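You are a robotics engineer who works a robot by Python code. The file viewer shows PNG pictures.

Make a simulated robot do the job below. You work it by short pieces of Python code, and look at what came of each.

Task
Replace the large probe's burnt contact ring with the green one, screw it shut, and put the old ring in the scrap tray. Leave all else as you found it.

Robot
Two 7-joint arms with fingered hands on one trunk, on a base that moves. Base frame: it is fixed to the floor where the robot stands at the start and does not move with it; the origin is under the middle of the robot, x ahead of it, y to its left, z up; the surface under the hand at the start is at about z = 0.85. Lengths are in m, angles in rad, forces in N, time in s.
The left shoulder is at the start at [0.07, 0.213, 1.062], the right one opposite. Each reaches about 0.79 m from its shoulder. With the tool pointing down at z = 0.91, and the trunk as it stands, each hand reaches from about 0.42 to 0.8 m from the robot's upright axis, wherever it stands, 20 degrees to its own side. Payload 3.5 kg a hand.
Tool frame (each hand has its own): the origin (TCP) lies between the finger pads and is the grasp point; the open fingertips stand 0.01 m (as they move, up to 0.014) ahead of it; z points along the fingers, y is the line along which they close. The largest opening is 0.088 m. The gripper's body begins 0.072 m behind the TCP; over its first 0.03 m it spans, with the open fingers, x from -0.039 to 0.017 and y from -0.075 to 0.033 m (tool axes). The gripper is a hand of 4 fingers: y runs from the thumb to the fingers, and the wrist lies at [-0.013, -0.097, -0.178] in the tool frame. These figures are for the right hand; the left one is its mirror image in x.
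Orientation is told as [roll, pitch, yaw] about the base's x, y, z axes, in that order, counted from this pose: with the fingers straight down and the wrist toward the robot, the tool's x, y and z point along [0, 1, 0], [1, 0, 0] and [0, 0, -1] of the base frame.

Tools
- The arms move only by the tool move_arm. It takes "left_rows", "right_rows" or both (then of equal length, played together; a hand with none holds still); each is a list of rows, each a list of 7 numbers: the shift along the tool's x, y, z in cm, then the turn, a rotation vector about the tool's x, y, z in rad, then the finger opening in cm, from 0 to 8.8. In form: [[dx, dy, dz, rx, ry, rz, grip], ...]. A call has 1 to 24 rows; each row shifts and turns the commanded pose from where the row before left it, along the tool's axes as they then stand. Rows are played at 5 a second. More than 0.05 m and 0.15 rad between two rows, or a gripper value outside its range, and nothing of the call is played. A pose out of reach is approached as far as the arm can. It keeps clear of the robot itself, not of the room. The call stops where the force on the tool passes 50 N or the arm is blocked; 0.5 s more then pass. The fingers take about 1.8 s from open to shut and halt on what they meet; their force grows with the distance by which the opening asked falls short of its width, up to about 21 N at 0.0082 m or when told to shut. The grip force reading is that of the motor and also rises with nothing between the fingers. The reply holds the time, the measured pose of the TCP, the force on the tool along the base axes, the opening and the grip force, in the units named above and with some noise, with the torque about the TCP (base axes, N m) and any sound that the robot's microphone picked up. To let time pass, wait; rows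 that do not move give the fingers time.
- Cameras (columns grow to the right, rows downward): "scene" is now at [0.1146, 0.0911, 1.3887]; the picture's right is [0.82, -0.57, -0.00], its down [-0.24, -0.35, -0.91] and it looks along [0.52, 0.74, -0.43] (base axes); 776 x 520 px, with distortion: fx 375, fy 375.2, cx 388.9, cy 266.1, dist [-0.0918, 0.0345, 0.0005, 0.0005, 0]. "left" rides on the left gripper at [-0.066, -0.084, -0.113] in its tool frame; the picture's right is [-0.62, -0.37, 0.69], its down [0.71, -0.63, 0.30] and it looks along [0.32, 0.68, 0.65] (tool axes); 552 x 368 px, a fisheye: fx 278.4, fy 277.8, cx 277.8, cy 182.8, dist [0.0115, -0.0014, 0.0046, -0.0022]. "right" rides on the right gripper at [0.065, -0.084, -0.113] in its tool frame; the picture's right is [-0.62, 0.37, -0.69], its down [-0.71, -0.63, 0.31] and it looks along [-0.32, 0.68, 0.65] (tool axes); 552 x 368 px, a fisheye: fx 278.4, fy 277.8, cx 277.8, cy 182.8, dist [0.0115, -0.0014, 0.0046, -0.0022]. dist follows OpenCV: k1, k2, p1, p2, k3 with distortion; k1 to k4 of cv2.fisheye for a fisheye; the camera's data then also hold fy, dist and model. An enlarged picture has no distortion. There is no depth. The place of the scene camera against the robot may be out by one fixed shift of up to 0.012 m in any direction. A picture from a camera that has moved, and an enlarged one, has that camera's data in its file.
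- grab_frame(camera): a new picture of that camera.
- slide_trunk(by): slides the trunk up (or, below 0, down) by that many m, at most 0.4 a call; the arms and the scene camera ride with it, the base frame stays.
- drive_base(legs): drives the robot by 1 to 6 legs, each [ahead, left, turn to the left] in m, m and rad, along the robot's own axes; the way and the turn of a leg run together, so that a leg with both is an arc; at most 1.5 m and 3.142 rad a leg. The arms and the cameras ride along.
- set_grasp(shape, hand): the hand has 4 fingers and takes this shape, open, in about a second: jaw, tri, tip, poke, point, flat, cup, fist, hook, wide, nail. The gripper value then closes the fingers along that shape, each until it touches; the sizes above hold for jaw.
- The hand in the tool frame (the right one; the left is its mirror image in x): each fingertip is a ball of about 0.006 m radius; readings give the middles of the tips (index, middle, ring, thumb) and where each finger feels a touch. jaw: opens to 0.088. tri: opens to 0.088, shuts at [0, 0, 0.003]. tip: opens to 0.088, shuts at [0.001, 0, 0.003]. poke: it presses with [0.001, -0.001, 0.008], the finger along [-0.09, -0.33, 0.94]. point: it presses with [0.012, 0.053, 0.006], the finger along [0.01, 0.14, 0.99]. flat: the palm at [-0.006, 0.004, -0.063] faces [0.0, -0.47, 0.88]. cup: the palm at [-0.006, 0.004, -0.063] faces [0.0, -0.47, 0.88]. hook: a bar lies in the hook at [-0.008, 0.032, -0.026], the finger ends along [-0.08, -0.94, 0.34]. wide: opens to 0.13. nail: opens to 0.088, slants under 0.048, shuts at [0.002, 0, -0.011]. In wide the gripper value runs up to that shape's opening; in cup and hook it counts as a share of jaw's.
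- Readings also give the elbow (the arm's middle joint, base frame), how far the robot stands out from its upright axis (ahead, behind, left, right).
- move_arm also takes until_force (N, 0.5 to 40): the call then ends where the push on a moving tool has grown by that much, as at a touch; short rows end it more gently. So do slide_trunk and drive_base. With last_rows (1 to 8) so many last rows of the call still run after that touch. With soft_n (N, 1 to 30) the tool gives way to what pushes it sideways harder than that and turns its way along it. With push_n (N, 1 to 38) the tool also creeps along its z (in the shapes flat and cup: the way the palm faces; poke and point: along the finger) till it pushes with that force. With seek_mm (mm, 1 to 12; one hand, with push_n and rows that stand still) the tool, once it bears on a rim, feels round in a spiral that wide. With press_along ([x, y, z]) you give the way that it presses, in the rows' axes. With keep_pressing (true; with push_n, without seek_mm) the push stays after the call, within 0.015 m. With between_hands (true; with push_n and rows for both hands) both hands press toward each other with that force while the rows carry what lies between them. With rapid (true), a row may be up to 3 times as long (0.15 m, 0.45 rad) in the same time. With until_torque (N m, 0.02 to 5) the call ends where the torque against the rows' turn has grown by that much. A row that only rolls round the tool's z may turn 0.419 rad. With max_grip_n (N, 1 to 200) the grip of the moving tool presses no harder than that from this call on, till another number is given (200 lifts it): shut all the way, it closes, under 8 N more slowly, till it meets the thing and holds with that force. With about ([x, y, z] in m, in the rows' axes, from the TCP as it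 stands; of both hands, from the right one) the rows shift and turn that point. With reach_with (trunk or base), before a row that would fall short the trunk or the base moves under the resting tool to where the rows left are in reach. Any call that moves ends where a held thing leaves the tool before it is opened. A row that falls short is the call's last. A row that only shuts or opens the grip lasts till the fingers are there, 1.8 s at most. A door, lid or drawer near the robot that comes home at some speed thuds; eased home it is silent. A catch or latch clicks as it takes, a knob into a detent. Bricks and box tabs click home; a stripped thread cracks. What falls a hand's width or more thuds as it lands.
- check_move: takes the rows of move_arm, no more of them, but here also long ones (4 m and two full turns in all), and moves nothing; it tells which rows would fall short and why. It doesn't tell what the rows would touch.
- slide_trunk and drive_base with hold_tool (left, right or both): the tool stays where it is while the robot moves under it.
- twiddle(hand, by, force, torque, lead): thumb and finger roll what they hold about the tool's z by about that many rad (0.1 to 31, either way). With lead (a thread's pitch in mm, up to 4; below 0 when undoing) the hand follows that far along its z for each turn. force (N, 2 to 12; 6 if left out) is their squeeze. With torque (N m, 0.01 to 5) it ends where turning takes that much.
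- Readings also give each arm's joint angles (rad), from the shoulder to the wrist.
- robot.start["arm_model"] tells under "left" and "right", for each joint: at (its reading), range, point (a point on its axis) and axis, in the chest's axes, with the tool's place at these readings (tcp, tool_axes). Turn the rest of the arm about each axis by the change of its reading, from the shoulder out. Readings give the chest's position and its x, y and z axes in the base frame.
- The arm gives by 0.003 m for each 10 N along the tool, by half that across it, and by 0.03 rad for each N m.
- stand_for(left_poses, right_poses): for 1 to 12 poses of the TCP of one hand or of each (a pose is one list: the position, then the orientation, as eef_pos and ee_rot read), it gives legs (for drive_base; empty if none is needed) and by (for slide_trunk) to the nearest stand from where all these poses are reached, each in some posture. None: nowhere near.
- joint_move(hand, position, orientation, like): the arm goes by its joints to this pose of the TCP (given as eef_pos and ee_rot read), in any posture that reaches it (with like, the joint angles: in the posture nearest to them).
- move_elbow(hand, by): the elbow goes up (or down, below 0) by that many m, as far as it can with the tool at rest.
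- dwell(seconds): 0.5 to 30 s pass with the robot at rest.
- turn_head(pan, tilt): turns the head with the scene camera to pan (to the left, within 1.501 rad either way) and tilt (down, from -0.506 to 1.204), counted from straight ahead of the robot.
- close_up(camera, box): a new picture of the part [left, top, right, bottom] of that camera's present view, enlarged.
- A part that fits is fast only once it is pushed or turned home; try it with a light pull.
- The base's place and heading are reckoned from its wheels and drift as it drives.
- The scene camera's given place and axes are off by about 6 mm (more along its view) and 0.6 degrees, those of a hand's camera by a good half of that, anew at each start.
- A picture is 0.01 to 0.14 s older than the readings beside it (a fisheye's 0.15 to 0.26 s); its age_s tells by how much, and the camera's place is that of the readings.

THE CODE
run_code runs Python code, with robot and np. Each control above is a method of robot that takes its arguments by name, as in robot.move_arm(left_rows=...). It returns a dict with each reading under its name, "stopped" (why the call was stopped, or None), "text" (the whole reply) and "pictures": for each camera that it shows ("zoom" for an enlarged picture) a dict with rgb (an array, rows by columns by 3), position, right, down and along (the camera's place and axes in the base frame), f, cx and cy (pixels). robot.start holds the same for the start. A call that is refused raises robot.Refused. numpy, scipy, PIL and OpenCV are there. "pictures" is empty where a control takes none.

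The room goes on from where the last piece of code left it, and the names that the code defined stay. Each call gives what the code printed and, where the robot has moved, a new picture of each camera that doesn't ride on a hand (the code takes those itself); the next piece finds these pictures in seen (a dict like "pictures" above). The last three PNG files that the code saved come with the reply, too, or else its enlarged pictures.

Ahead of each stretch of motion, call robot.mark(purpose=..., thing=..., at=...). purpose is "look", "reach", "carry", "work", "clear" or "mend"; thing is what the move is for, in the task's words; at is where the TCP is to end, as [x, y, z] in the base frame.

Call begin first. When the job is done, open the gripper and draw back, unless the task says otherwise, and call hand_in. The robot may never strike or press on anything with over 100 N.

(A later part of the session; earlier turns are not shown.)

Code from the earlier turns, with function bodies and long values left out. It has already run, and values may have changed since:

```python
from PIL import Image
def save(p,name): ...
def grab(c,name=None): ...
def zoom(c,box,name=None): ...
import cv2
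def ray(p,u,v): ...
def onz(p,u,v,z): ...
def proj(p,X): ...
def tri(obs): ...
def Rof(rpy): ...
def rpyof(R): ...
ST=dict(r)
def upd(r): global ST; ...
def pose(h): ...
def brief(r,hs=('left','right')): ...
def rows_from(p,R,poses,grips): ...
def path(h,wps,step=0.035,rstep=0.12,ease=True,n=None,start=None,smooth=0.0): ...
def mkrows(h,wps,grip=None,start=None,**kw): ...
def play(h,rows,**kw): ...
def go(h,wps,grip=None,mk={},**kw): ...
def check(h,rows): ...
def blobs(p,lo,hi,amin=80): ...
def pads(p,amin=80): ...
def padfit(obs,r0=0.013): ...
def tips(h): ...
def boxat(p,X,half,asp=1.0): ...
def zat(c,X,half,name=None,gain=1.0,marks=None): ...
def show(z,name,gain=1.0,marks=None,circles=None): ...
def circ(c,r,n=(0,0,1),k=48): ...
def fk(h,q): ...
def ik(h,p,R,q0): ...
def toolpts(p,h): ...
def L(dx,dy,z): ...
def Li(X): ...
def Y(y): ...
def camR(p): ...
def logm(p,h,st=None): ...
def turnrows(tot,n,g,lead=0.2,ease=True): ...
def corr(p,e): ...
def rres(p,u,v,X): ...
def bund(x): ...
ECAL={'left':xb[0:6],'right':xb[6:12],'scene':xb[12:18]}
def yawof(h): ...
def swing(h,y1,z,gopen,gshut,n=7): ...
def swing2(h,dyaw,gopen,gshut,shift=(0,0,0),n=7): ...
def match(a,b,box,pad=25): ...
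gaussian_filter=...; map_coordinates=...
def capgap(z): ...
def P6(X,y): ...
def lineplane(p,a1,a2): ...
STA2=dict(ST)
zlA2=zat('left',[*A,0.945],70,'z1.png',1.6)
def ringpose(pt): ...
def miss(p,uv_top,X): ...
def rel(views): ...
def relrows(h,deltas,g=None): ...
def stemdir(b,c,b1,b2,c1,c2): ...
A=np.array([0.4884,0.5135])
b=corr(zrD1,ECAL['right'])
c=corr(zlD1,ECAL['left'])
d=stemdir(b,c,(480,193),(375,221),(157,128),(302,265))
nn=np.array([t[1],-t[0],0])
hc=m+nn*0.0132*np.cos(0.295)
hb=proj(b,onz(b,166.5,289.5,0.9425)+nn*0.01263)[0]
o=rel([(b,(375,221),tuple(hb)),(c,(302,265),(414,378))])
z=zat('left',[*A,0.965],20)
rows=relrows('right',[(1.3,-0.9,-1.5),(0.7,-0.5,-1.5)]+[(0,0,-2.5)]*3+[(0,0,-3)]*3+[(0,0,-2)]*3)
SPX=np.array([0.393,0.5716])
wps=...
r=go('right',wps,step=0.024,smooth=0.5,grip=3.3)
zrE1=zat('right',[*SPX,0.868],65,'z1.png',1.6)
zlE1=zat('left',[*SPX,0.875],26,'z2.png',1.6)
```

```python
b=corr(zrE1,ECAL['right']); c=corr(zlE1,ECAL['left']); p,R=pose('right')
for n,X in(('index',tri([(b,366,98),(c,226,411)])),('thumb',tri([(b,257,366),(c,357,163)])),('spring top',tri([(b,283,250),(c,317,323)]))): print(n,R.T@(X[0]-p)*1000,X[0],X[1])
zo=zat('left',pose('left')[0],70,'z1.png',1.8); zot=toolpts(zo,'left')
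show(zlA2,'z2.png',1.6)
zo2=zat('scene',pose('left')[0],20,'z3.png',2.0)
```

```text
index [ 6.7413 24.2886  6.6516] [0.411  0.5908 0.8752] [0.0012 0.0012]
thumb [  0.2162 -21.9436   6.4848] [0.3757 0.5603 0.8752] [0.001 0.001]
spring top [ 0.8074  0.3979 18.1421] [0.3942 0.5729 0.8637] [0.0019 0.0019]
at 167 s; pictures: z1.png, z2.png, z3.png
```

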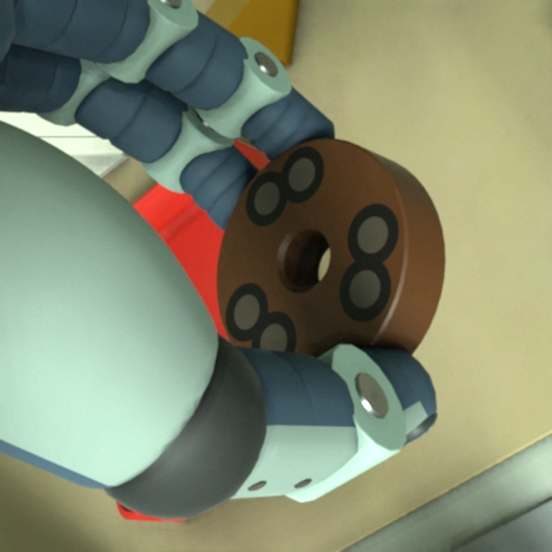

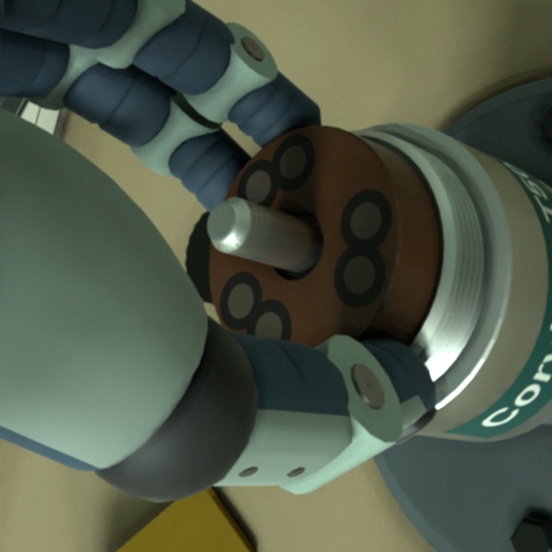

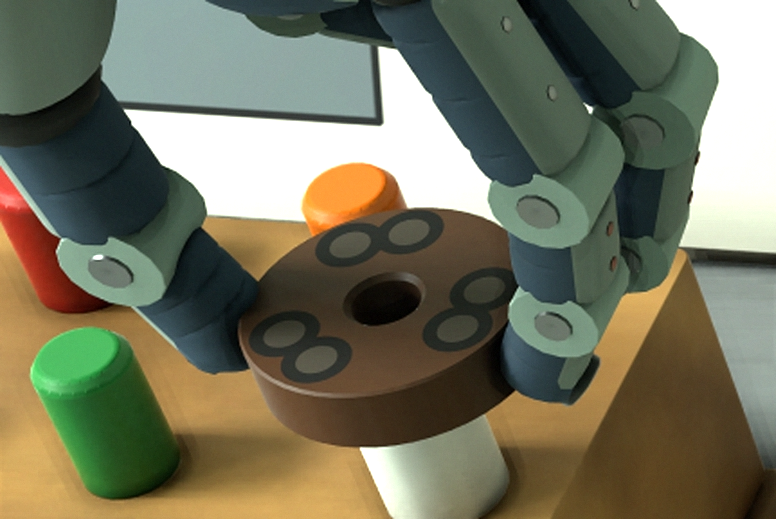

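```python
r=play('right',[[0.02,-0.02,0.6,0,0,0,3.0],[0.02,-0.02,0.6,0,0,0,3.0],[0,0,0.4,0,0,0,3.0],[0,0,0.2,0,0,0,3.0],[0,0,0,0,0,0,0.5],[0,0,0,0,0,0,0.5]],max_grip_n=5); brief(r,('right',)); print(r['right_fingertips'])
zrE3=zat('right',[*SPX,0.863],65,'z1.png',1.6); STE3=dict(ST)
zlE3=zat('left',[*SPX,0.868],26,'z2.png',1.6)
```

```text
t 169.8 stopped None
right [0.3933, 0.5709, 0.8643] [-0.004, -0.005, 0.574] F [0.2, -1.2, -0.4] T [-0.02, -0.01, 0.0] w 0.0143 ff 3.7 q [2.063, -0.225, 0.808, 1.777, 0.661, 0.339, 0.035] el [0.3012, 0.338, 1.2711]
  > left_mean force: [0.07, 0.18, -0.18]
  > left_touch: [[-0.0065, 0.017, 0.0045], [0.0054, 0.0167, 0.0049], -, [0.0007, -0.0198, 0.0031]]
  > right_mean force: [0.02, 0.17, 0.46]
  > right_touch: [[0.0058, 0.0082, 0.0042], [-0.005, 0.008, 0.0023], -, [-0.0004, -0.0096, 0.0026]]
  > right joints allow a turn about the tool's z of: [0.349, -2.618]
[[0.0078, 0.0125, 0.0039], [-0.0073, 0.0122, 0.0025], [-0.0214, -0.0064, -0.0512], [-0.0005, -0.0138, 0.0016]]
at 170 s; pictures: scene, z1.png, z2.png
```

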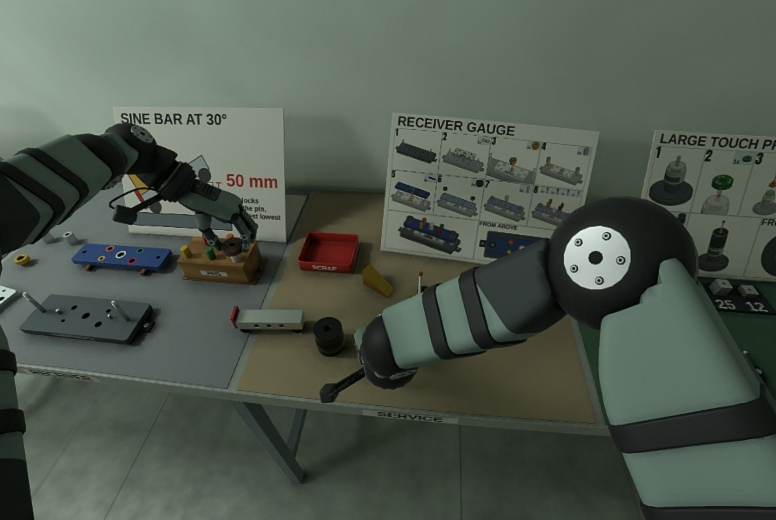

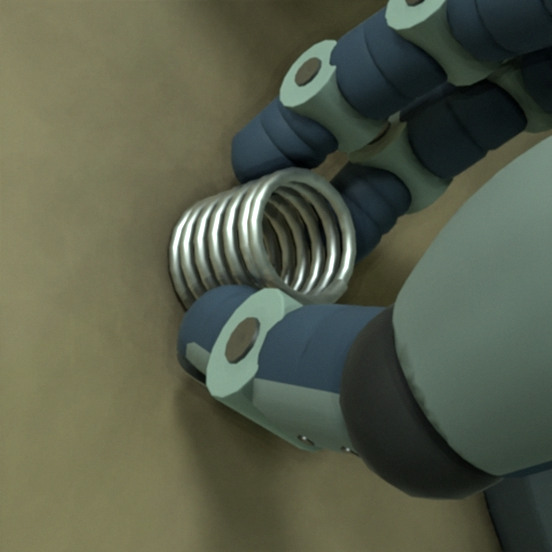

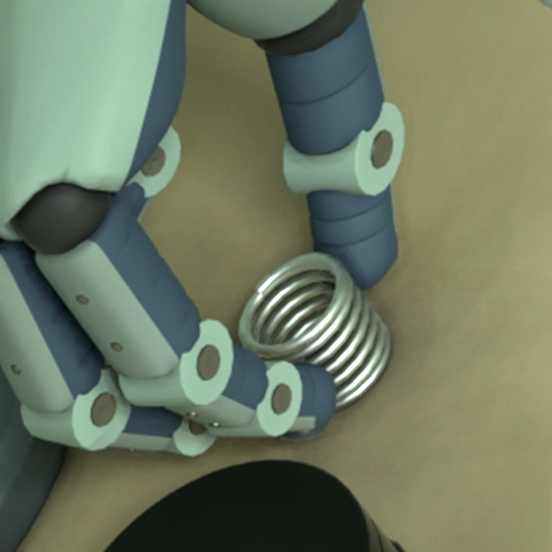

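```python
print(ST['left_fingertips'],ST['left_grip_width'],ST['left_finger_force'],STA2['left_fingertips'],STA2['left_grip_width'])
zo3=zat('left',pose('left')[0],70,'z1.png',1.8)
def camframe(p):
    q=dict(p); return q
# compare in the camera's own frame, using the rigid palm/wrist as the reference
full=grab('left')
def tolocal(z,ref):
    Rr=camR(ref); q=dict(z); q['position']=np.zeros(3)
    for k in('right','down','along'): q[k]=Rr.T@np.array(z[k])
    return q
def warp_to(za,zb):
    Ka=np.array([[za['f'],0,za['cx']],[0,za['f'],za['cy']],[0,0,1]]);Kb=np.array([[zb['f'],0,zb['cx']],[0,zb['f'],zb['cy']],[0,0,1]])
    return cv2.warpPerspective(za['rgb'],Kb@np.linalg.inv(Ka),(552,552))
w1=warp_to(zlA2,zo3); w2=warp_to(zo,zo3)
ims=[np.clip(x[100:400,180:460]*1.8,0,255).astype(np.uint8) for x in (w1,w2,zo3['rgb'])]
Image.fromarray(cv2.resize(np.hstack(ims),None,fx=1.7,fy=1.7,interpolation=cv2.INTER_CUBIC)).save('z1.png')
for nm,bx in (('near pads',(345,205,400,320)),('far pads',(250,150,325,225)),('index hinge',(250,45,285,85)),('thumb hinge',(350,370,395,420))):
    print(nm,match(zo3,{'rgb':w1},bx),match(zo3,{'rgb':w2},bx))
```

```text
[[-0.008, 0.0206, 0.004], [0.0075, 0.0195, 0.0043], [0.0211, -0.0038, -0.0554], [-0.0017, -0.0229, 0.0036]] 0.0297 7.5 [[-0.0058, 0.0213, 0.0024], [0.007, 0.0207, 0.0032], [0.0213, -0.0063, -0.048], [-0.0004, -0.0231, 0.003]] 0.0311
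near pads (array([4.5321, 7.754 ], dtype=float32), 0.7433217167854309) (array([-3.3948,  4.9522], dtype=float32), 0.9739546179771423)
far pads (array([4.8927, 2.6868], dtype=float32), 0.4640296399593353) (array([-0.1687,  0.657 ], dtype=float32), 0.9736352562904358)
index hinge (array([-5.6174, 10.64  ], dtype=float32), 0.5795286297798157) (array([0.1203, 0.1233], dtype=float32), 0.9955923557281494)
thumb hinge (array([ 4.9333, 16.963 ], dtype=float32), 0.5850011110305786) (array([-4.9459,  5.1525], dtype=float32), 0.9942012429237366)
at 170 s; pictures: z1.png
```

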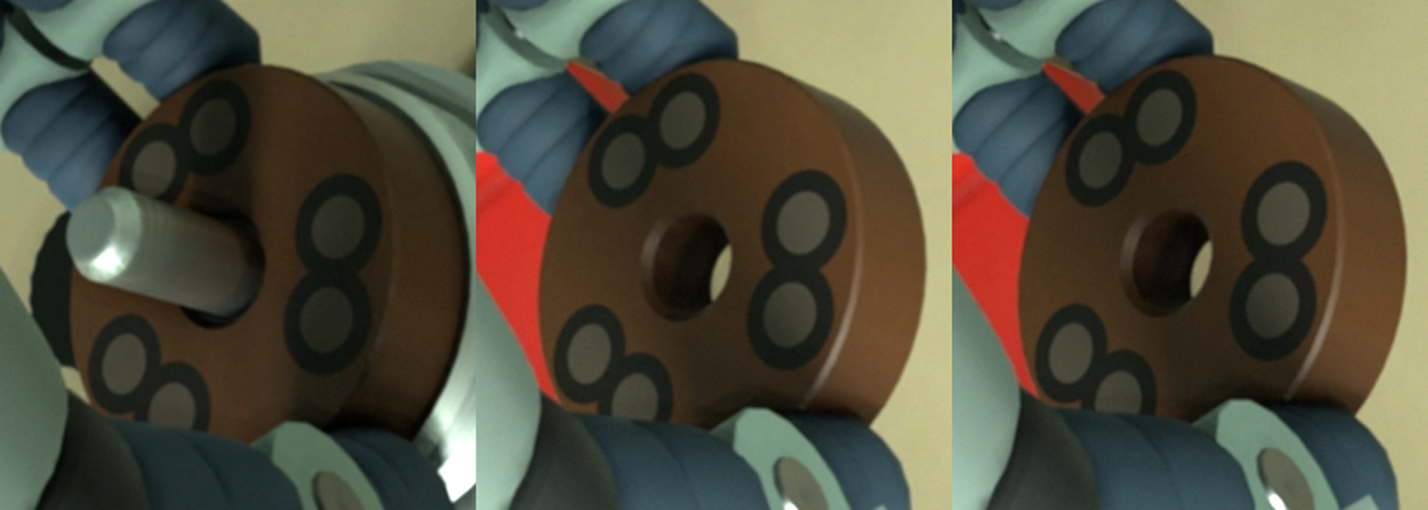

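```python
a=corr(zo2,ECAL['scene']); c=corr(zo,ECAL['left']); p,R=pose('left')
pts={}
for n,X in(('pad1',tri([(c,373,233),(a,316,359)])),('pad2',tri([(c,365,287),(a,285,334)])),('pad3',tri([(c,302,173),(a,457,329)])),('pad4',tri([(c,266,197),(a,485,290)])),('pad5',tri([(c,248,310),(a,409,231)])),('pad5b',tri([(c,248,310),(a,350,244)])),('thumb',tri([(c,391,391),(a,226,332)])),('thumb hinge',tri([(c,371,395),(a,110,270)])),('index hinge',tri([(c,265,63),(a,553,326)]))): print(n,R.T@(X[0]-p)*1000,X[1])
```

```text
pad1 [-12.4079  -9.6017  -0.1938] [0.0002 0.0002]
pad2 [ -7.015  -15.0538  -0.1566] [0.0001 0.0001]
pad3 [-7.4803  7.8256  0.0729] [0.0002 0.0002]
pad4 [0.1419 9.8562 0.0536] [0.0002 0.0002]
pad5 [12.492  -3.1925 -0.2376] [0.0003 0.0003]
pad5b [ 7.4077 -8.0483 -4.9798] [0.0014 0.0014]
thumb [  0.1453 -26.5389   5.2179] [0.0001 0.0001]
thumb hinge [ -6.266  -34.1476 -12.2791] [0.0001 0.0001]
index hinge [-14.7583  23.9509  -6.1305] [0.0002 0.0002]
at 170 s; pictures: none, as the robot has not moved
```

```python
A=np.array([0.4882,0.5130])
robot.mark(purpose="carry",thing="spring",at=list(map(float,L(0,0,0.967))))
p,R=pose('right')
wps=[(np.r_[p[:2],0.92],Y(0.37)),(np.r_[SPX+[0.012,-0.007],0.99],Y(0.42)),(L(-0.035,0.033,1.055),Y(0.54)),(L(-0.003,0.003,1.056),Y(0.62)),(L(0,0,1.045),Y(0.62))]
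r=go('right',wps,step=0.024,smooth=0.5); print(r['right_fingertips'])
zrF1=zat('right',[*A,1.025],75,'z1.png',1.6); STF1=dict(ST)
zlF1=zat('left',[*A,1.02],42,'z2.png',1.6)
```

```text
t 173.0 stopped None
right [0.4887, 0.5127, 1.0431] [0.007, 0.001, 0.836] F [0.6, 0.2, -0.4] T [0.01, -0.02, -0.01] w 0.0135 ff 3.5 q [2.351, 0.204, 0.836, 1.663, 0.503, -0.204, -0.579] el [0.2934, 0.2093, 1.3495]
  > left_touch: [[-0.0058, 0.0176, 0.004], [0.005, 0.0172, 0.0043], -, [0.0002, -0.0187, 0.0035]]
  > right_touch: [[0.0065, 0.0078, 0.0036], [-0.0041, 0.0076, 0.0026], -, [-0.0011, -0.0101, 0.0021]]
  > right joints allow a turn about the tool's z of: [1.222, -1.745]
[[0.0078, 0.0125, 0.0039], [-0.0072, 0.0122, 0.0026], [-0.0206, -0.0053, -0.0515], [0.0001, -0.0147, 0.0028]]
at 173 s; pictures: scene, z1.png, z2.png
```

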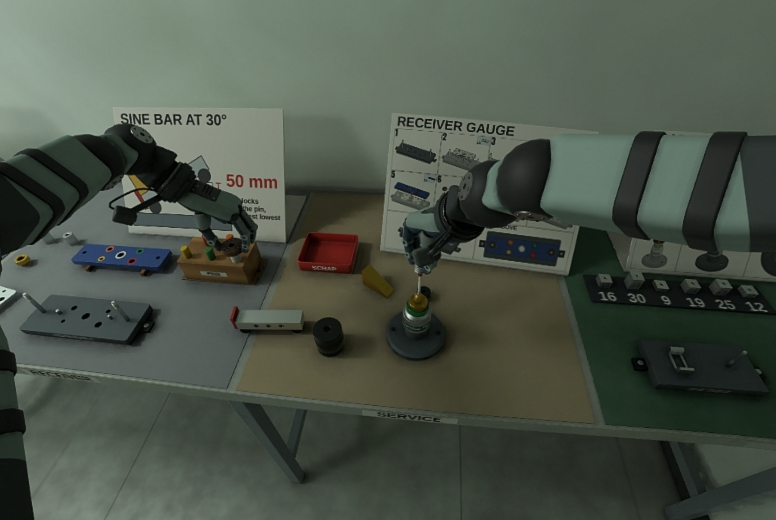

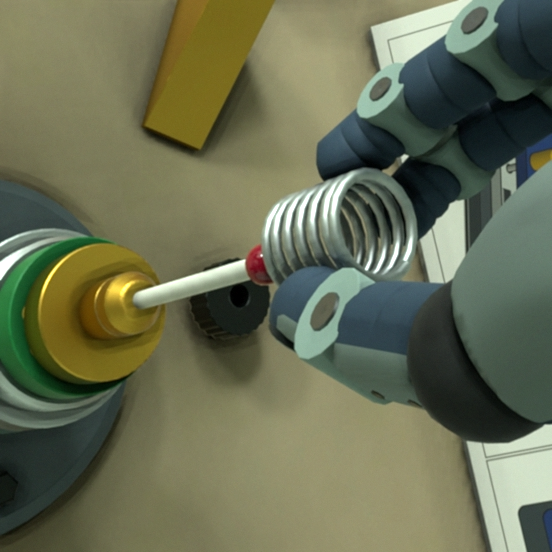

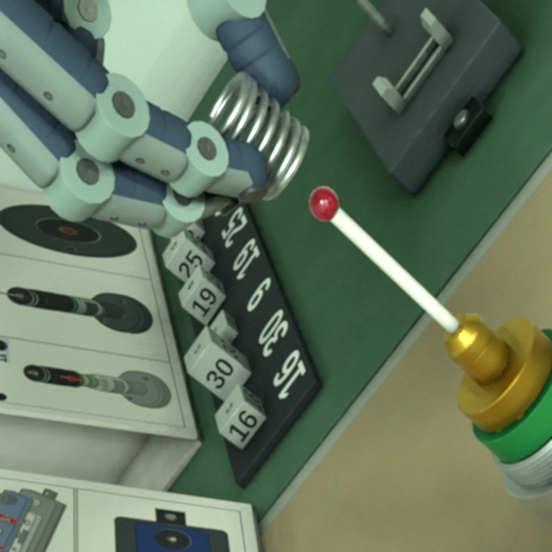

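```python
b=corr(zrF1,ECAL['right']); c=corr(zlF1,ECAL['left']); X0=np.r_[A,0.97]
o1=rel([(b,(375,224),(138,299)),(c,(281,163),(453,328))]); o2=rel([(b,(375,224),(267,264)),(c,(281,163),(324,203))]); print(o1[0],o2[0])
off=(o1[0]+o2[0])/2
assert np.linalg.norm(off)<4
rows=relrows('right',[(-off[0]*.7,-off[1]*.7,-3),(-off[0]*.3,-off[1]*.3,-5)]+[(0,0,-5)]*13+[(0,0,-2)]*5)
r=play('right',rows,until_force=2); brief(r,('right',))
zrF2=zat('right',[*A,0.965],75,'z1.png',1.6)
zlF2=zat('left',[*A,0.98],42,'z2.png',1.6)
```

```text
[-1.0209  0.9291] [-0.3873  1.3956]
t 177.3 stopped stopped in row 19 (right hand): the force on the tool changed by as much as was asked; the commanded pose now lies on the row's line, as far along as the tool got
right [0.4889, 0.5107, 0.9697] [0.007, 0.001, 0.836] F [-0.1, 0.3, -0.2] T [0.04, -0.04, -0.02] w 0.014 ff 3.7 q [2.21, 0.182, 0.771, 1.698, 0.424, -0.03, -0.599] el [0.3183, 0.2207, 1.3164]
  > left_touch: [[-0.0056, 0.0177, 0.0028], [0.0052, 0.0167, 0.0038], -, [0.0001, -0.0189, 0.0018]]
  > right_touch: [[0.0056, 0.0084, 0.0041], [-0.0043, 0.0087, 0.0041], -, [-0.0005, -0.0104, 0.0026]]
  > right joints allow a turn about the tool's z of: [1.222, -1.92]
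  > stopped in row 19 (right hand): the force on the tool changed by as much as was asked; the commanded pose now lies on the row's line, as far along as the tool got
at 177 s; pictures: scene, z1.png, z2.png
```

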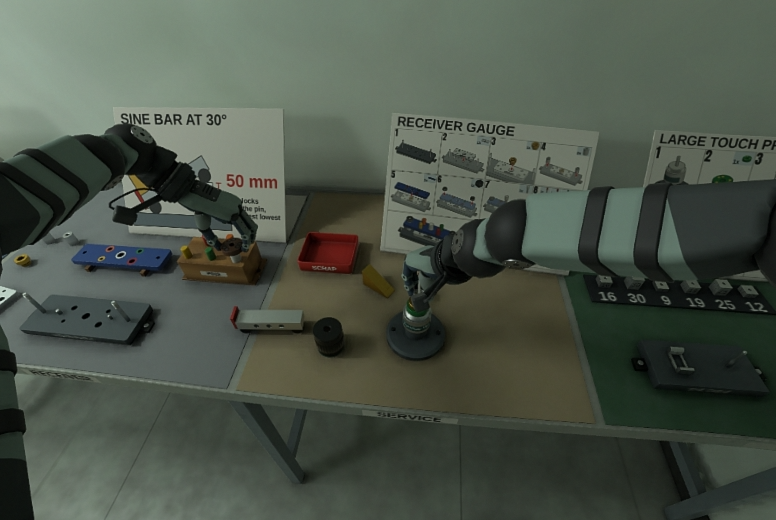

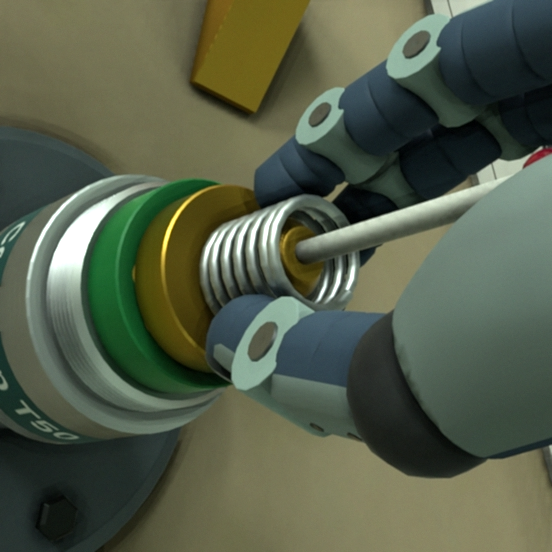

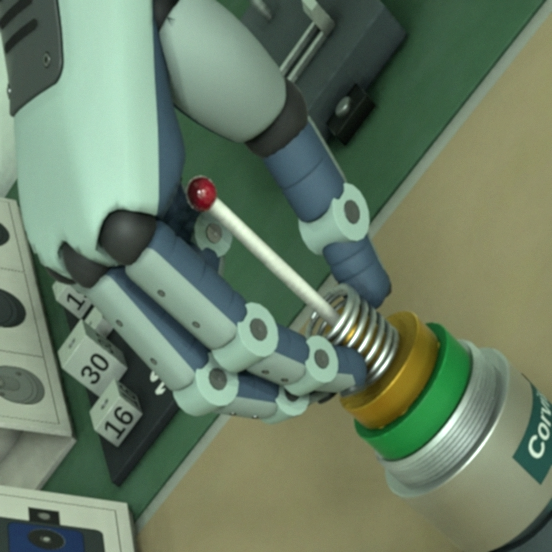

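```python
CPX=np.array([0.418,0.6556])
robot.mark(purpose="clear",thing="spring",at=list(map(float,L(0,0,1.045))))
r=play('right',[[0,0,0,0,0,0,3.2],[0,0,-0.8,0,0,0,3.6],[0,0,-1.8,0,0,0,4.2],[0,0,-2.2,0,0,0,4.8],[0,0,-2.0,0,0,0,5.4],[0,0,-1.0,0,0,0,6.0]])
robot.mark(purpose="reach",thing="probe cap",at=[*map(float,CPX),0.897])
wps=[(L(-0.015,0.06,1.05),Y(0.62)),(np.r_[CPX+[0.006,-0.012],0.99],Y(0.65)),(np.r_[CPX,0.95],Y(0.65)),(np.r_[CPX,0.92],Y(0.65))]
rows=mkrows('right',wps,grip=6.6,step=0.026,smooth=0.5); check('right',rows)
r=play('right',rows); brief(r,('right',)); print(r['right_fingertips'])
zrG1=zat('right',[*CPX,0.905],80,'z1.png',1.8); STG1=dict(ST)
zlG1=zat('left',[*CPX,0.91],55,'z2.png',1.6)
zlG2=zat('left',[*A,0.975],36,'z3.png',1.6)
```

```text
every row is in reach
right fingertips at the last pose, as now bent (base frame): [[0.436, 0.685, 0.917], [0.446, 0.676, 0.917], [0.431, 0.635, 0.967], [0.395, 0.626, 0.918]]
t 182.8 stopped None
right [0.4176, 0.6539, 0.9187] [-0.002, 0.003, 0.872] F [-0.2, 0.5, -0.8] T [-0.02, -0.01, -0.01] w 0.0643 ff 0.1 q [2.075, -0.272, 0.852, 1.433, 0.496, 0.012, -0.375] el [0.2959, 0.3502, 1.2758]
  > left_touch: [[-0.0065, 0.0161, 0.0025], [0.0047, 0.0174, 0.0028], -, [-0.0012, -0.0183, 0.0022]]
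  > right joints allow a turn about the tool's z of: [0.175, -1.396]
[[0.0075, 0.0392, 0.0037], [-0.0075, 0.0387, 0.0036], [-0.0214, -0.0059, -0.0472], [0.0001, -0.0397, 0.0025]]
at 183 s; pictures: scene, z1.png, z2.png, z3.png
```

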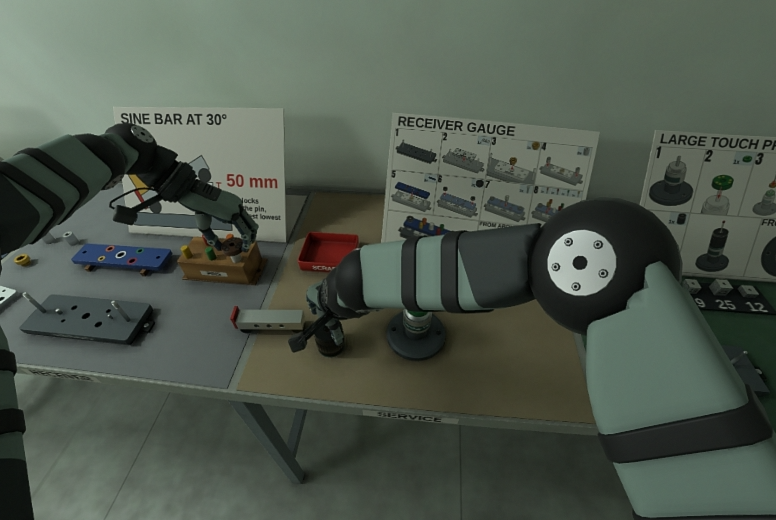

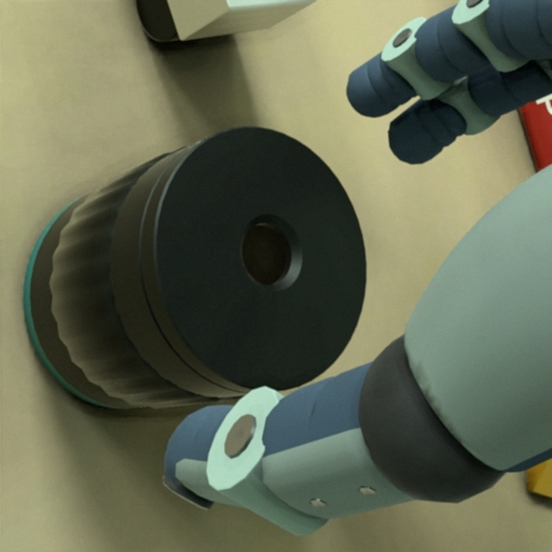

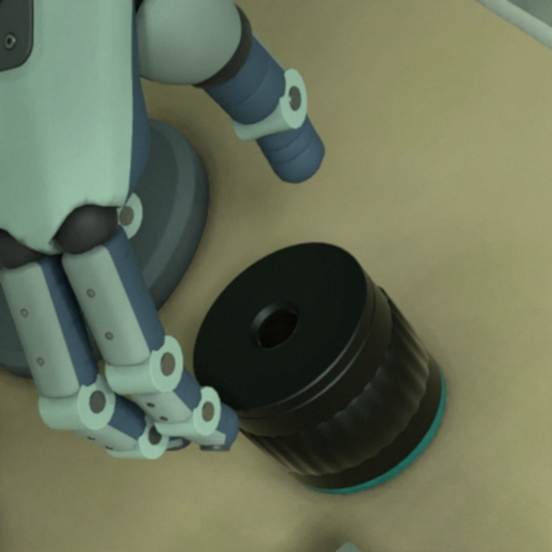

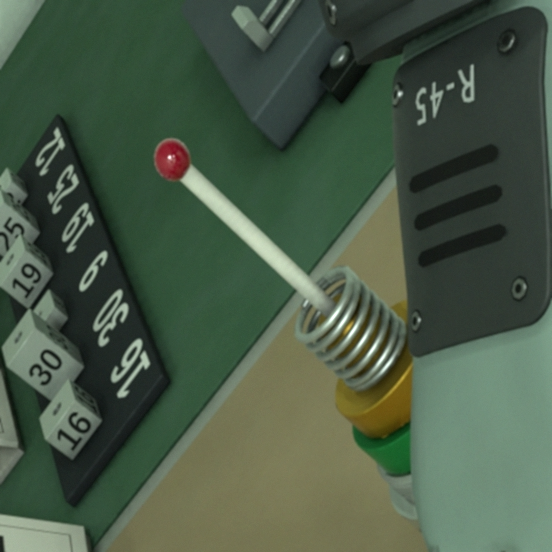

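```python
b=corr(zrG1,ECAL['right']); c=corr(zlG1,ECAL['left']); p,R=pose('right'); o={}
for n,X in(('index',tri([(b,377,88),(c,216,425)])),('thumb',tri([(b,204,449),(c,298,158)])),('hole',tri([(b,271,253),(c,274,325)]))): o[n]=R.T@(X[0]-p)*1000; print(n,o[n],X[0],X[1])
mid=(o['index']-np.array([7.2,0,0])+o['thumb'])/2; off=o['hole']-mid; print(off)
assert np.linalg.norm(off[:2])<5
sx,sy=off[:2]/10
r=play('right',[[sx*.5,sy*.5,0.6,0,0,0,6.4],[sx*.5,sy*.5,0.8,0,0,0,6.4],[0,0,0.55,0,0,0,6.2],[0,0,0.2,0,0,0,6.0],[0,0,0,0,0,0,2.0],[0,0,0,0,0,0,2.0]],max_grip_n=20); brief(r,('right',)); print(r['right_fingertips'])
zrG3=zat('right',[*CPX,0.90],80,'z1.png',1.8); STG3=dict(ST)
zlG3=zat('left',[*CPX,0.89],55,'z2.png',1.6)
```

```text
index [ 6.7249 40.2587  4.8919] [0.4383 0.689  0.9137] [0.0008 0.0008]
thumb [ -0.6101 -38.9508   6.2622] [0.393  0.6237 0.9126] [0.0002 0.0002]
hole [ 0.6358  2.9125 20.1899] [0.419  0.6565 0.8985] [0.0007 0.0007]
[ 1.1784  2.2585 14.6128]
t 185.4 stopped None
right [0.4182, 0.6563, 0.8981] [-0.002, 0.003, 0.872] F [-1.3, 0.0, 0.2] T [0.02, 0.01, -0.04] w 0.0398 ff 20.0 q [2.007, -0.279, 0.848, 1.401, 0.503, 0.047, -0.407] el [0.2996, 0.3527, 1.2585]
  > left_mean force: [-0.23, -0.14, -0.18]
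  > left_touch: [[-0.0062, 0.0164, 0.0036], [0.0047, 0.0169, 0.0028], -, [-0.0004, -0.0194, 0.0015]]
  > right_mean force: [-0.19, -0.31, 0.44]
  > right_touch: [[0.0057, 0.0233, 0.0039], [-0.0074, 0.024, 0.003], -, [-0.0001, -0.0262, 0.0019]]
  > right joints allow a turn about the tool's z of: [0.175, -1.396]
[[0.0069, 0.0268, 0.0043], [-0.0083, 0.0274, 0.0031], [-0.0209, -0.0061, -0.0509], [-0.0001, -0.0294, 0.0031]]
at 185 s; pictures: scene, z1.png, z2.png
```

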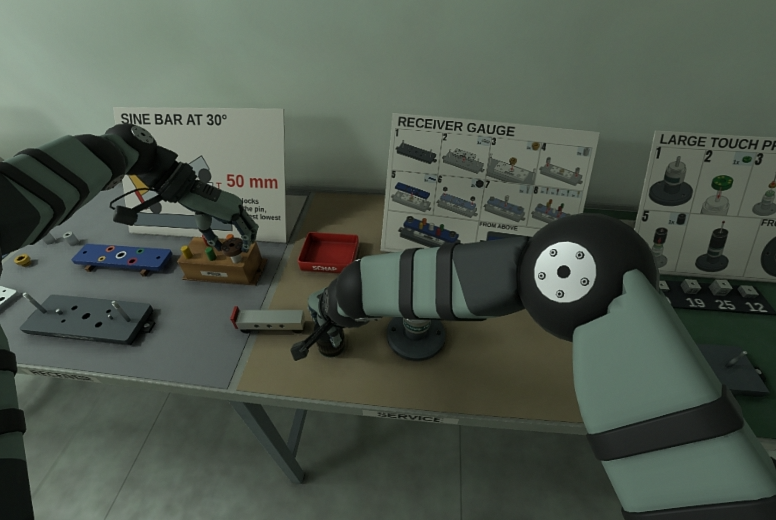

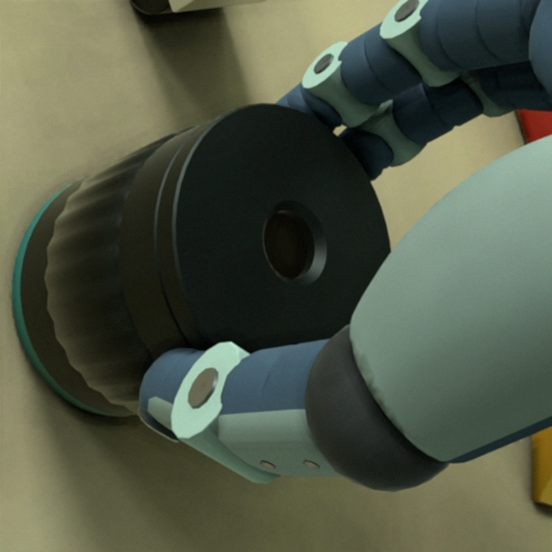

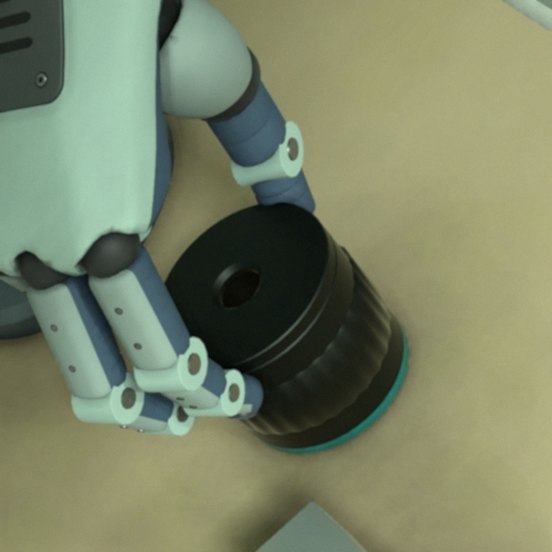

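```python
A=np.array([0.4885,0.5128])
zrG3t=toolpts(zrG3,'right')
p,R=pose('right'); INH=np.array([-0.0008,-0.0009,0])
def over(z,y): return L(0,0,z)-Y(y)@INH
wps=[(np.r_[p[:2],0.96],Y(0.66)),(L(-0.033,0.135,1.04),Y(0.75)),(L(-0.018,0.07,1.092),Y(0.95)),(over(1.092,1.2)+[-0.002,0.006,0],Y(1.2)),(over(1.082,1.25),Y(1.25))]
rows=mkrows('right',wps,step=0.026,smooth=0.5)
print(np.array([np.r_[Li(q),q[2]] for q,_ in path('right',wps,step=0.026,smooth=0.5)]))
extra=[[0,0,2.6,0,0,-0.55/4,2]]*4+[[0,0,0,0,0,0.8,2]]*3
c=robot.check_move(right_rows=rows+extra)['text']; print(len(rows),c)
```

```text
[[-0.0371  0.1554  0.9092]
 [-0.0371  0.1554  0.9302]
 [-0.0371  0.155   0.9548]
 [-0.0362  0.1506  0.9789]
 [-0.0349  0.1445  1.0027]
 [-0.0337  0.1384  1.0266]
 [-0.0311  0.1266  1.0466]
 [-0.0267  0.1077  1.0618]
 [-0.0223  0.0888  1.077 ]
 [-0.0176  0.0691  1.0898]
 [-0.0115  0.046   1.092 ]
 [-0.0051  0.0222  1.092 ]
 [-0.0011  0.0062  1.0884]
 [-0.0005  0.0011  1.082 ]]
14 every row is in reach
right fingertips at the last pose, as now bent (base frame): [[0.516, 0.51, 0.974], [0.511, 0.496, 0.975], [0.475, 0.496, 1.029], [0.462, 0.524, 0.975]]
at 185 s; pictures: scene
```

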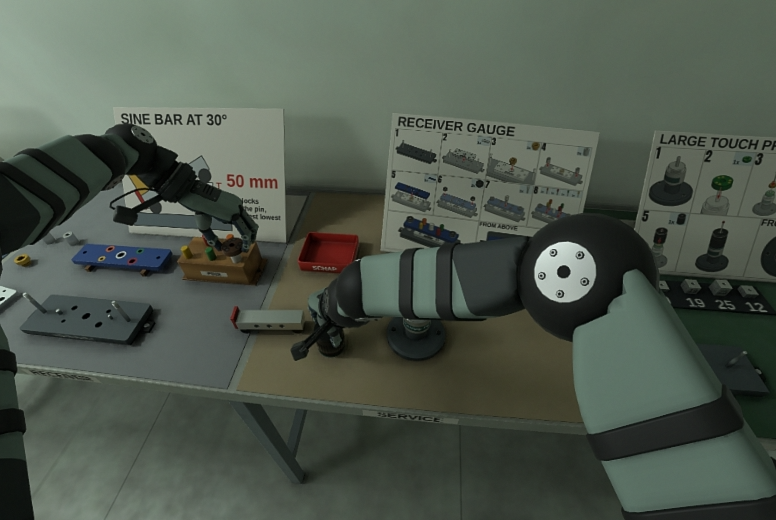

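```python
for yy in (1.8,1.65,1.5,1.25):
    wps=[(np.r_[p[:2],0.96],Y(0.66)),(L(-0.033,0.135,1.04),Y(0.85)),(L(-0.018,0.07,1.092),Y(0.5*(0.85+yy))),(over(1.092,yy)+[-0.002,0.006,0],Y(yy-0.05)),(over(1.082,yy),Y(yy))]
    rows=mkrows('right',wps,step=0.026,smooth=0.5)
    c=robot.check_move(right_rows=rows+[[0,0,2.6,0,0,0,2]]*4+[[0,0,0,0,0,(yy+0.6)/2,2]]*2)['text']; print(yy,len(rows),c.split('\n')[0])
    if c.startswith('every'): break
robot.mark(purpose="carry",thing="probe cap",at=list(map(float,L(0,0,0.978))))
r=play('right',rows); brief(r,('right',)); print(r['right_fingertips'])
zrH1=zat('right',[*A,1.04],105,'z1.png',1.8); STH1=dict(ST)
zlH1=zat('left',[*A,1.03],58,'z2.png',1.6)
zsH1=zat('scene',[*A,1.02],44,'z3.png',1.8)
```

```text
1.8 16 every row is in reach
t 189.0 stopped None
right [0.4869, 0.5117, 1.0807] [-0.002, -0.003, 2.023] F [0.2, 0.2, -1.3] T [0.0, -0.01, -0.01] w 0.0389 ff 19.9 q [2.19, 0.136, 0.721, 1.112, -0.005, -1.162, -1.447] el [0.3212, 0.231, 1.3106]
  > left_touch: [[-0.0046, 0.0178, 0.0037], [0.0057, 0.0171, 0.0031], -, [-0.0004, -0.0188, 0.0022]]
  > right_touch: [[0.0075, 0.0241, 0.0041], [-0.007, 0.0237, 0.0028], -, [-0.0012, -0.0255, 0.0017]]
  > right joints allow a turn about the tool's z of: [2.269, -0.524]
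[[0.0083, 0.0278, 0.0039], [-0.0071, 0.0273, 0.0034], [-0.0211, -0.0035, -0.0536], [-0.0001, -0.0294, 0.0031]]
at 189 s; pictures: scene, z1.png, z2.png, z3.png
```

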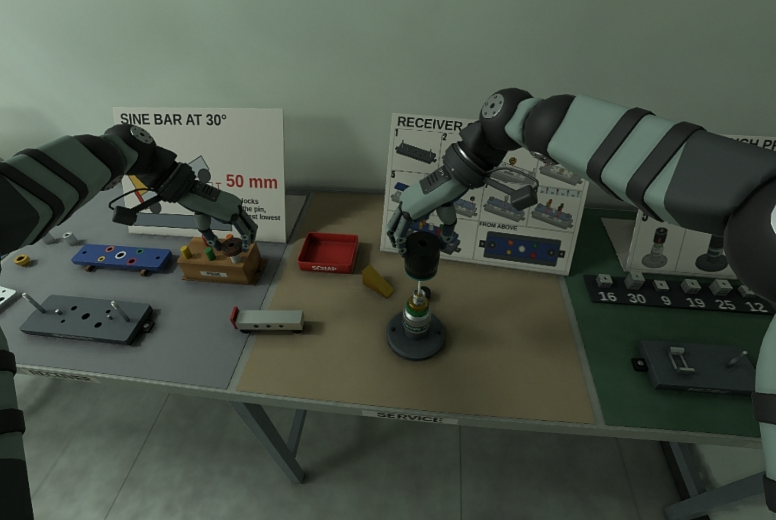

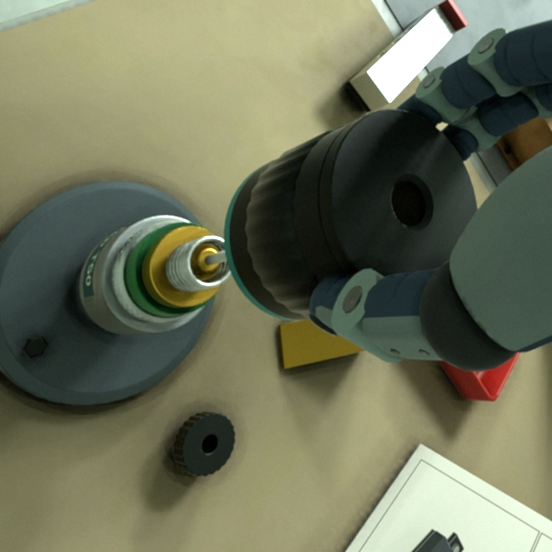

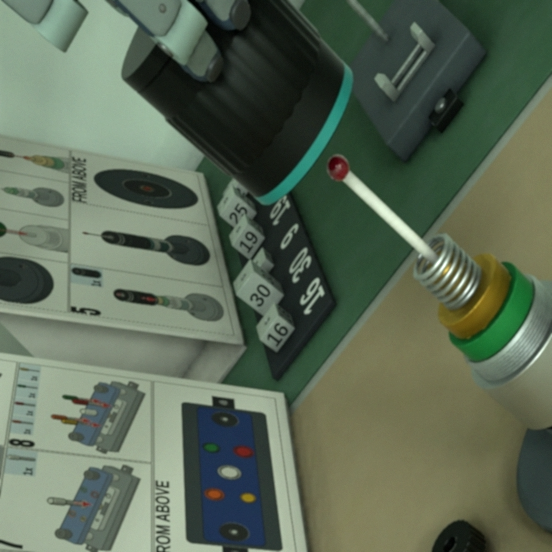

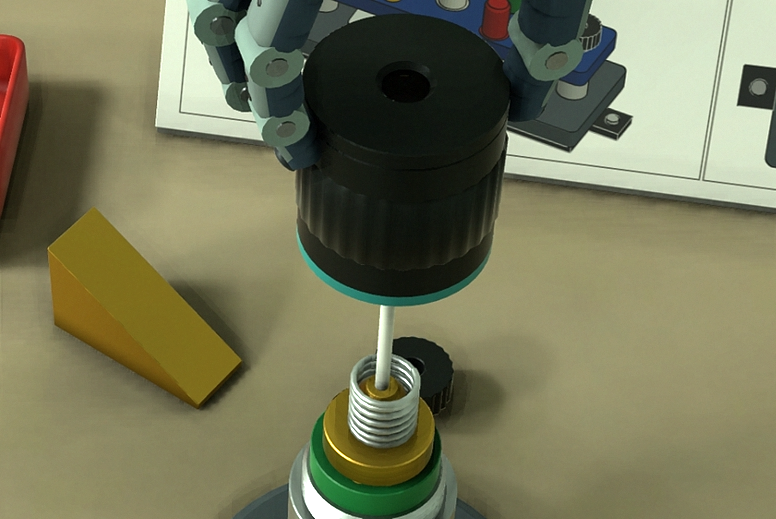

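```python
a=corr(zsH1,ECAL['scene']); b=corr(zrH1,ECAL['right']); c=corr(zlH1,ECAL['left']); X0=np.r_[A,0.97]
print('hole',rel([(a,(404,82),(382,385)),(b,(411,201),(210,260))]))
def lat(p,uv):
    o,d=ray(p,*uv); n=np.cross(d,[0,0,1.]); n/=np.linalg.norm(n); return n[:2],float(n@(o-X0))*1000
def band(p,lo=(75,110,50),hi=(100,255,255),box=None):
    hsv=cv2.cvtColor(p['rgb'],cv2.COLOR_RGB2HSV); m=cv2.inRange(hsv,np.array(lo),np.array(hi))
    n,l,st,cc=cv2.connectedComponentsWithStats(m); 
    x0,y0,x1,y1=box; best=max([i for i in range(1,n) if x0<cc[i][0]<x1 and y0<cc[i][1]<y1],key=lambda i:st[i,4])
    ys,xs=np.nonzero(l==best); return np.c_[xs,ys]
for nm,p,box,foot in (('scene',a,(300,230,490,310),(382,385)),('left',c,(260,60,360,210),(433,256))):
    B=band(p,box=box); m=np.array([lat(p,uv)[1] for uv in B[::2]]); lo,hi=np.percentile(m,[0.3,99.7])
    print(nm,len(B),'mouth',(lo+hi)/2-lat(p,foot)[1],'width',hi-lo,lat(p,foot)[0])
print('left ball',lat(c,(339,168))[1]-lat(c,(433,256))[1],'left cap side',[lat(c,uv)[1]-lat(c,(433,256))[1] for uv in ((123,76),(261,201))])
```

```text
hole (array([-0.885 ,  0.4133]), array([-0.58  , -0.9498]), array([[ 0.1976, -0.9803],
       [ 0.9798, -0.1998]]))
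scene 1298 mouth -0.6533274414109317 width 47.731256142549434 [ 0.1962 -0.9806]
left 1934 mouth -0.646160941695336 width 49.72614461274949 [-0.9491 -0.3151]
left ball -0.12154995374662025 left cap side [-24.341207463402796, -25.94539502408069]
at 189 s; pictures: none, as the robot has not moved
```

```python
rows=relrows('right',[(-0.1,-0.6,-4)]+[(0,0,-5)]*18+[(0,0,-3)]*5)
r=play('right',rows,until_force=4); brief(r,('right',))
zrH2=zat('right',[*A,0.97],90,'z1.png',1.8); STH2=dict(ST)
zlH2=zat('left',[*A,0.955],40,'z2.png',1.6)
zsH2=zat('scene',[*A,0.965],30,'z3.png',2.0)
```

```text
t 194.5 stopped stopped in row 24 (right hand): the force on the tool changed by as much as was asked; the commanded pose now lies on the row's line, as far along as the tool got
right [0.4882, 0.5132, 0.9781] [-0.002, 0.001, 2.021] F [-1.3, 1.0, 0.9] T [0.0, -0.01, 0.06] w 0.0388 ff 20.0 q [2.04, 0.117, 0.634, 1.176, -0.07, -0.972, -1.52] el [0.338, 0.2408, 1.2694]
  > left_touch: [[-0.0056, 0.0181, 0.003], [0.0047, 0.0176, 0.0023], -, [0.0005, -0.0196, 0.0021]]
  > right_touch: [[0.0063, 0.0245, 0.0027], [-0.0075, 0.0236, 0.0032], -, [0.0003, -0.0263, 0.0028]]
  > right joints allow a turn about the tool's z of: [2.443, -0.698]
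  > stopped in row 24 (right hand): the force on the tool changed by as much as was asked; the commanded pose now lies on the row's line, as far along as the tool got
at 194 s; pictures: scene, z1.png, z2.png, z3.png
```

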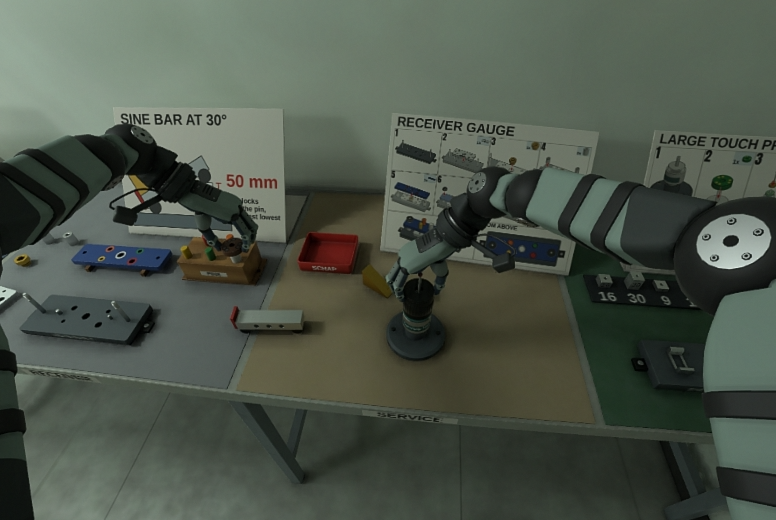

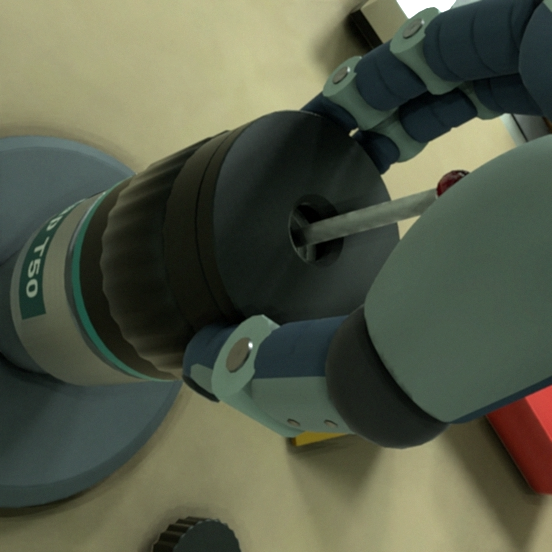

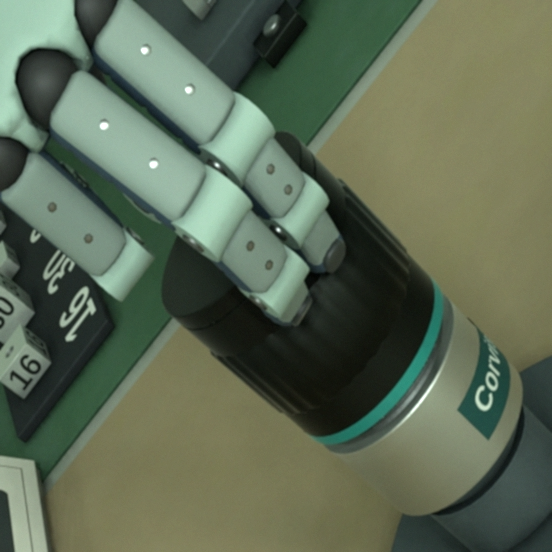

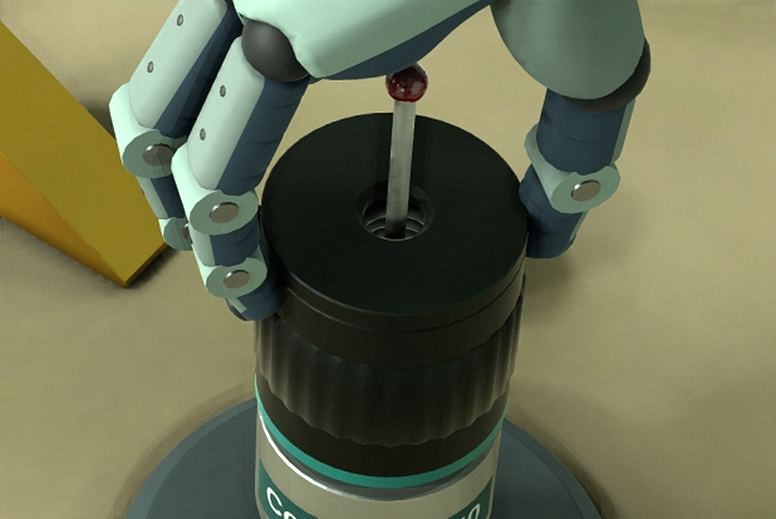

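```python
robot.mark(purpose="work",thing="probe cap",at=list(map(float,L(0,0,0.972))))
rows=turnrows(2.4,8,2.0,lead=0)+[[0,0,0,0,0,0,2.0]]*2
r=play('right',rows,push_n=4,until_torque=0.25,about=[-0.0004,-0.0006,0],max_grip_n=25); brief(r,('right',)); print(r['right_fingertips'])
zlI1=zat('left',[*A,0.955],40,'z2.png',1.6)
def capgapL(z,ref=None):
    ref=zlH2; d,v=match(ref,z,(465,345,512,425),pad=22)
    im=cv2.warpAffine(z['rgb'],np.float32([[1,0,-d[0]],[0,1,-d[1]]]),(552,552))
    g=im[...,1].astype(float)-im[...,0]; ts=np.arange(-30,20,0.25); out=[]; dn=np.array([-0.72,-0.69])
    for c in ([408,384.],[428,350.],[378,413.]):
        pr=map_coordinates(gaussian_filter(g,1),[c[1]+ts*dn[1],c[0]+ts*dn[0]],order=1); w=np.clip(pr-pr.max()*0.5,0,None); out.append((w*ts).sum()/w.sum())
    return np.round(out,1),round(v,2)
print(capgapL(zlH2),capgapL(zlI1), zlH2['f']/np.linalg.norm(np.r_[A,0.93]-zlH2['position'])/1000)
```

```text
t 196.7 stopped None
right [0.4888, 0.5113, 0.9772] [0.006, -0.004, -0.377] F [-3.3, 2.8, 3.2] T [-0.02, 0.0, 0.05] w 0.0386 ff 20.5 q [2.192, -0.291, 0.846, 1.368, 1.194, -0.223, 0.569] el [0.2739, 0.3546, 1.3014]
  > left_mean force: [-0.2, -0.51, 0.27]
  > left_touch: [[-0.0059, 0.0181, 0.0045], [0.0052, 0.017, 0.0031], -, [-0.0001, -0.0182, 0.002]]
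  > right_mean force: [-3.51, 1.8, 2.72]
  > right_touch: [[0.0061, 0.0228, 0.0025], [-0.0065, 0.0229, 0.003], -, [-0.0009, -0.0249, 0.0021]]
  > right joints allow a turn about the tool's z of: [0.0, -3.142]
[[0.0072, 0.0262, 0.0028], [-0.0068, 0.0262, 0.0034], [-0.021, -0.0028, -0.0557], [-0.0004, -0.03, 0.0028]]
(array([3.4, 2.9, 0.5]), 1.0) (array([ 1.7,  1.1, -1.3]), 0.99) 3.291474135691279
at 197 s; pictures: scene, z2.png
```

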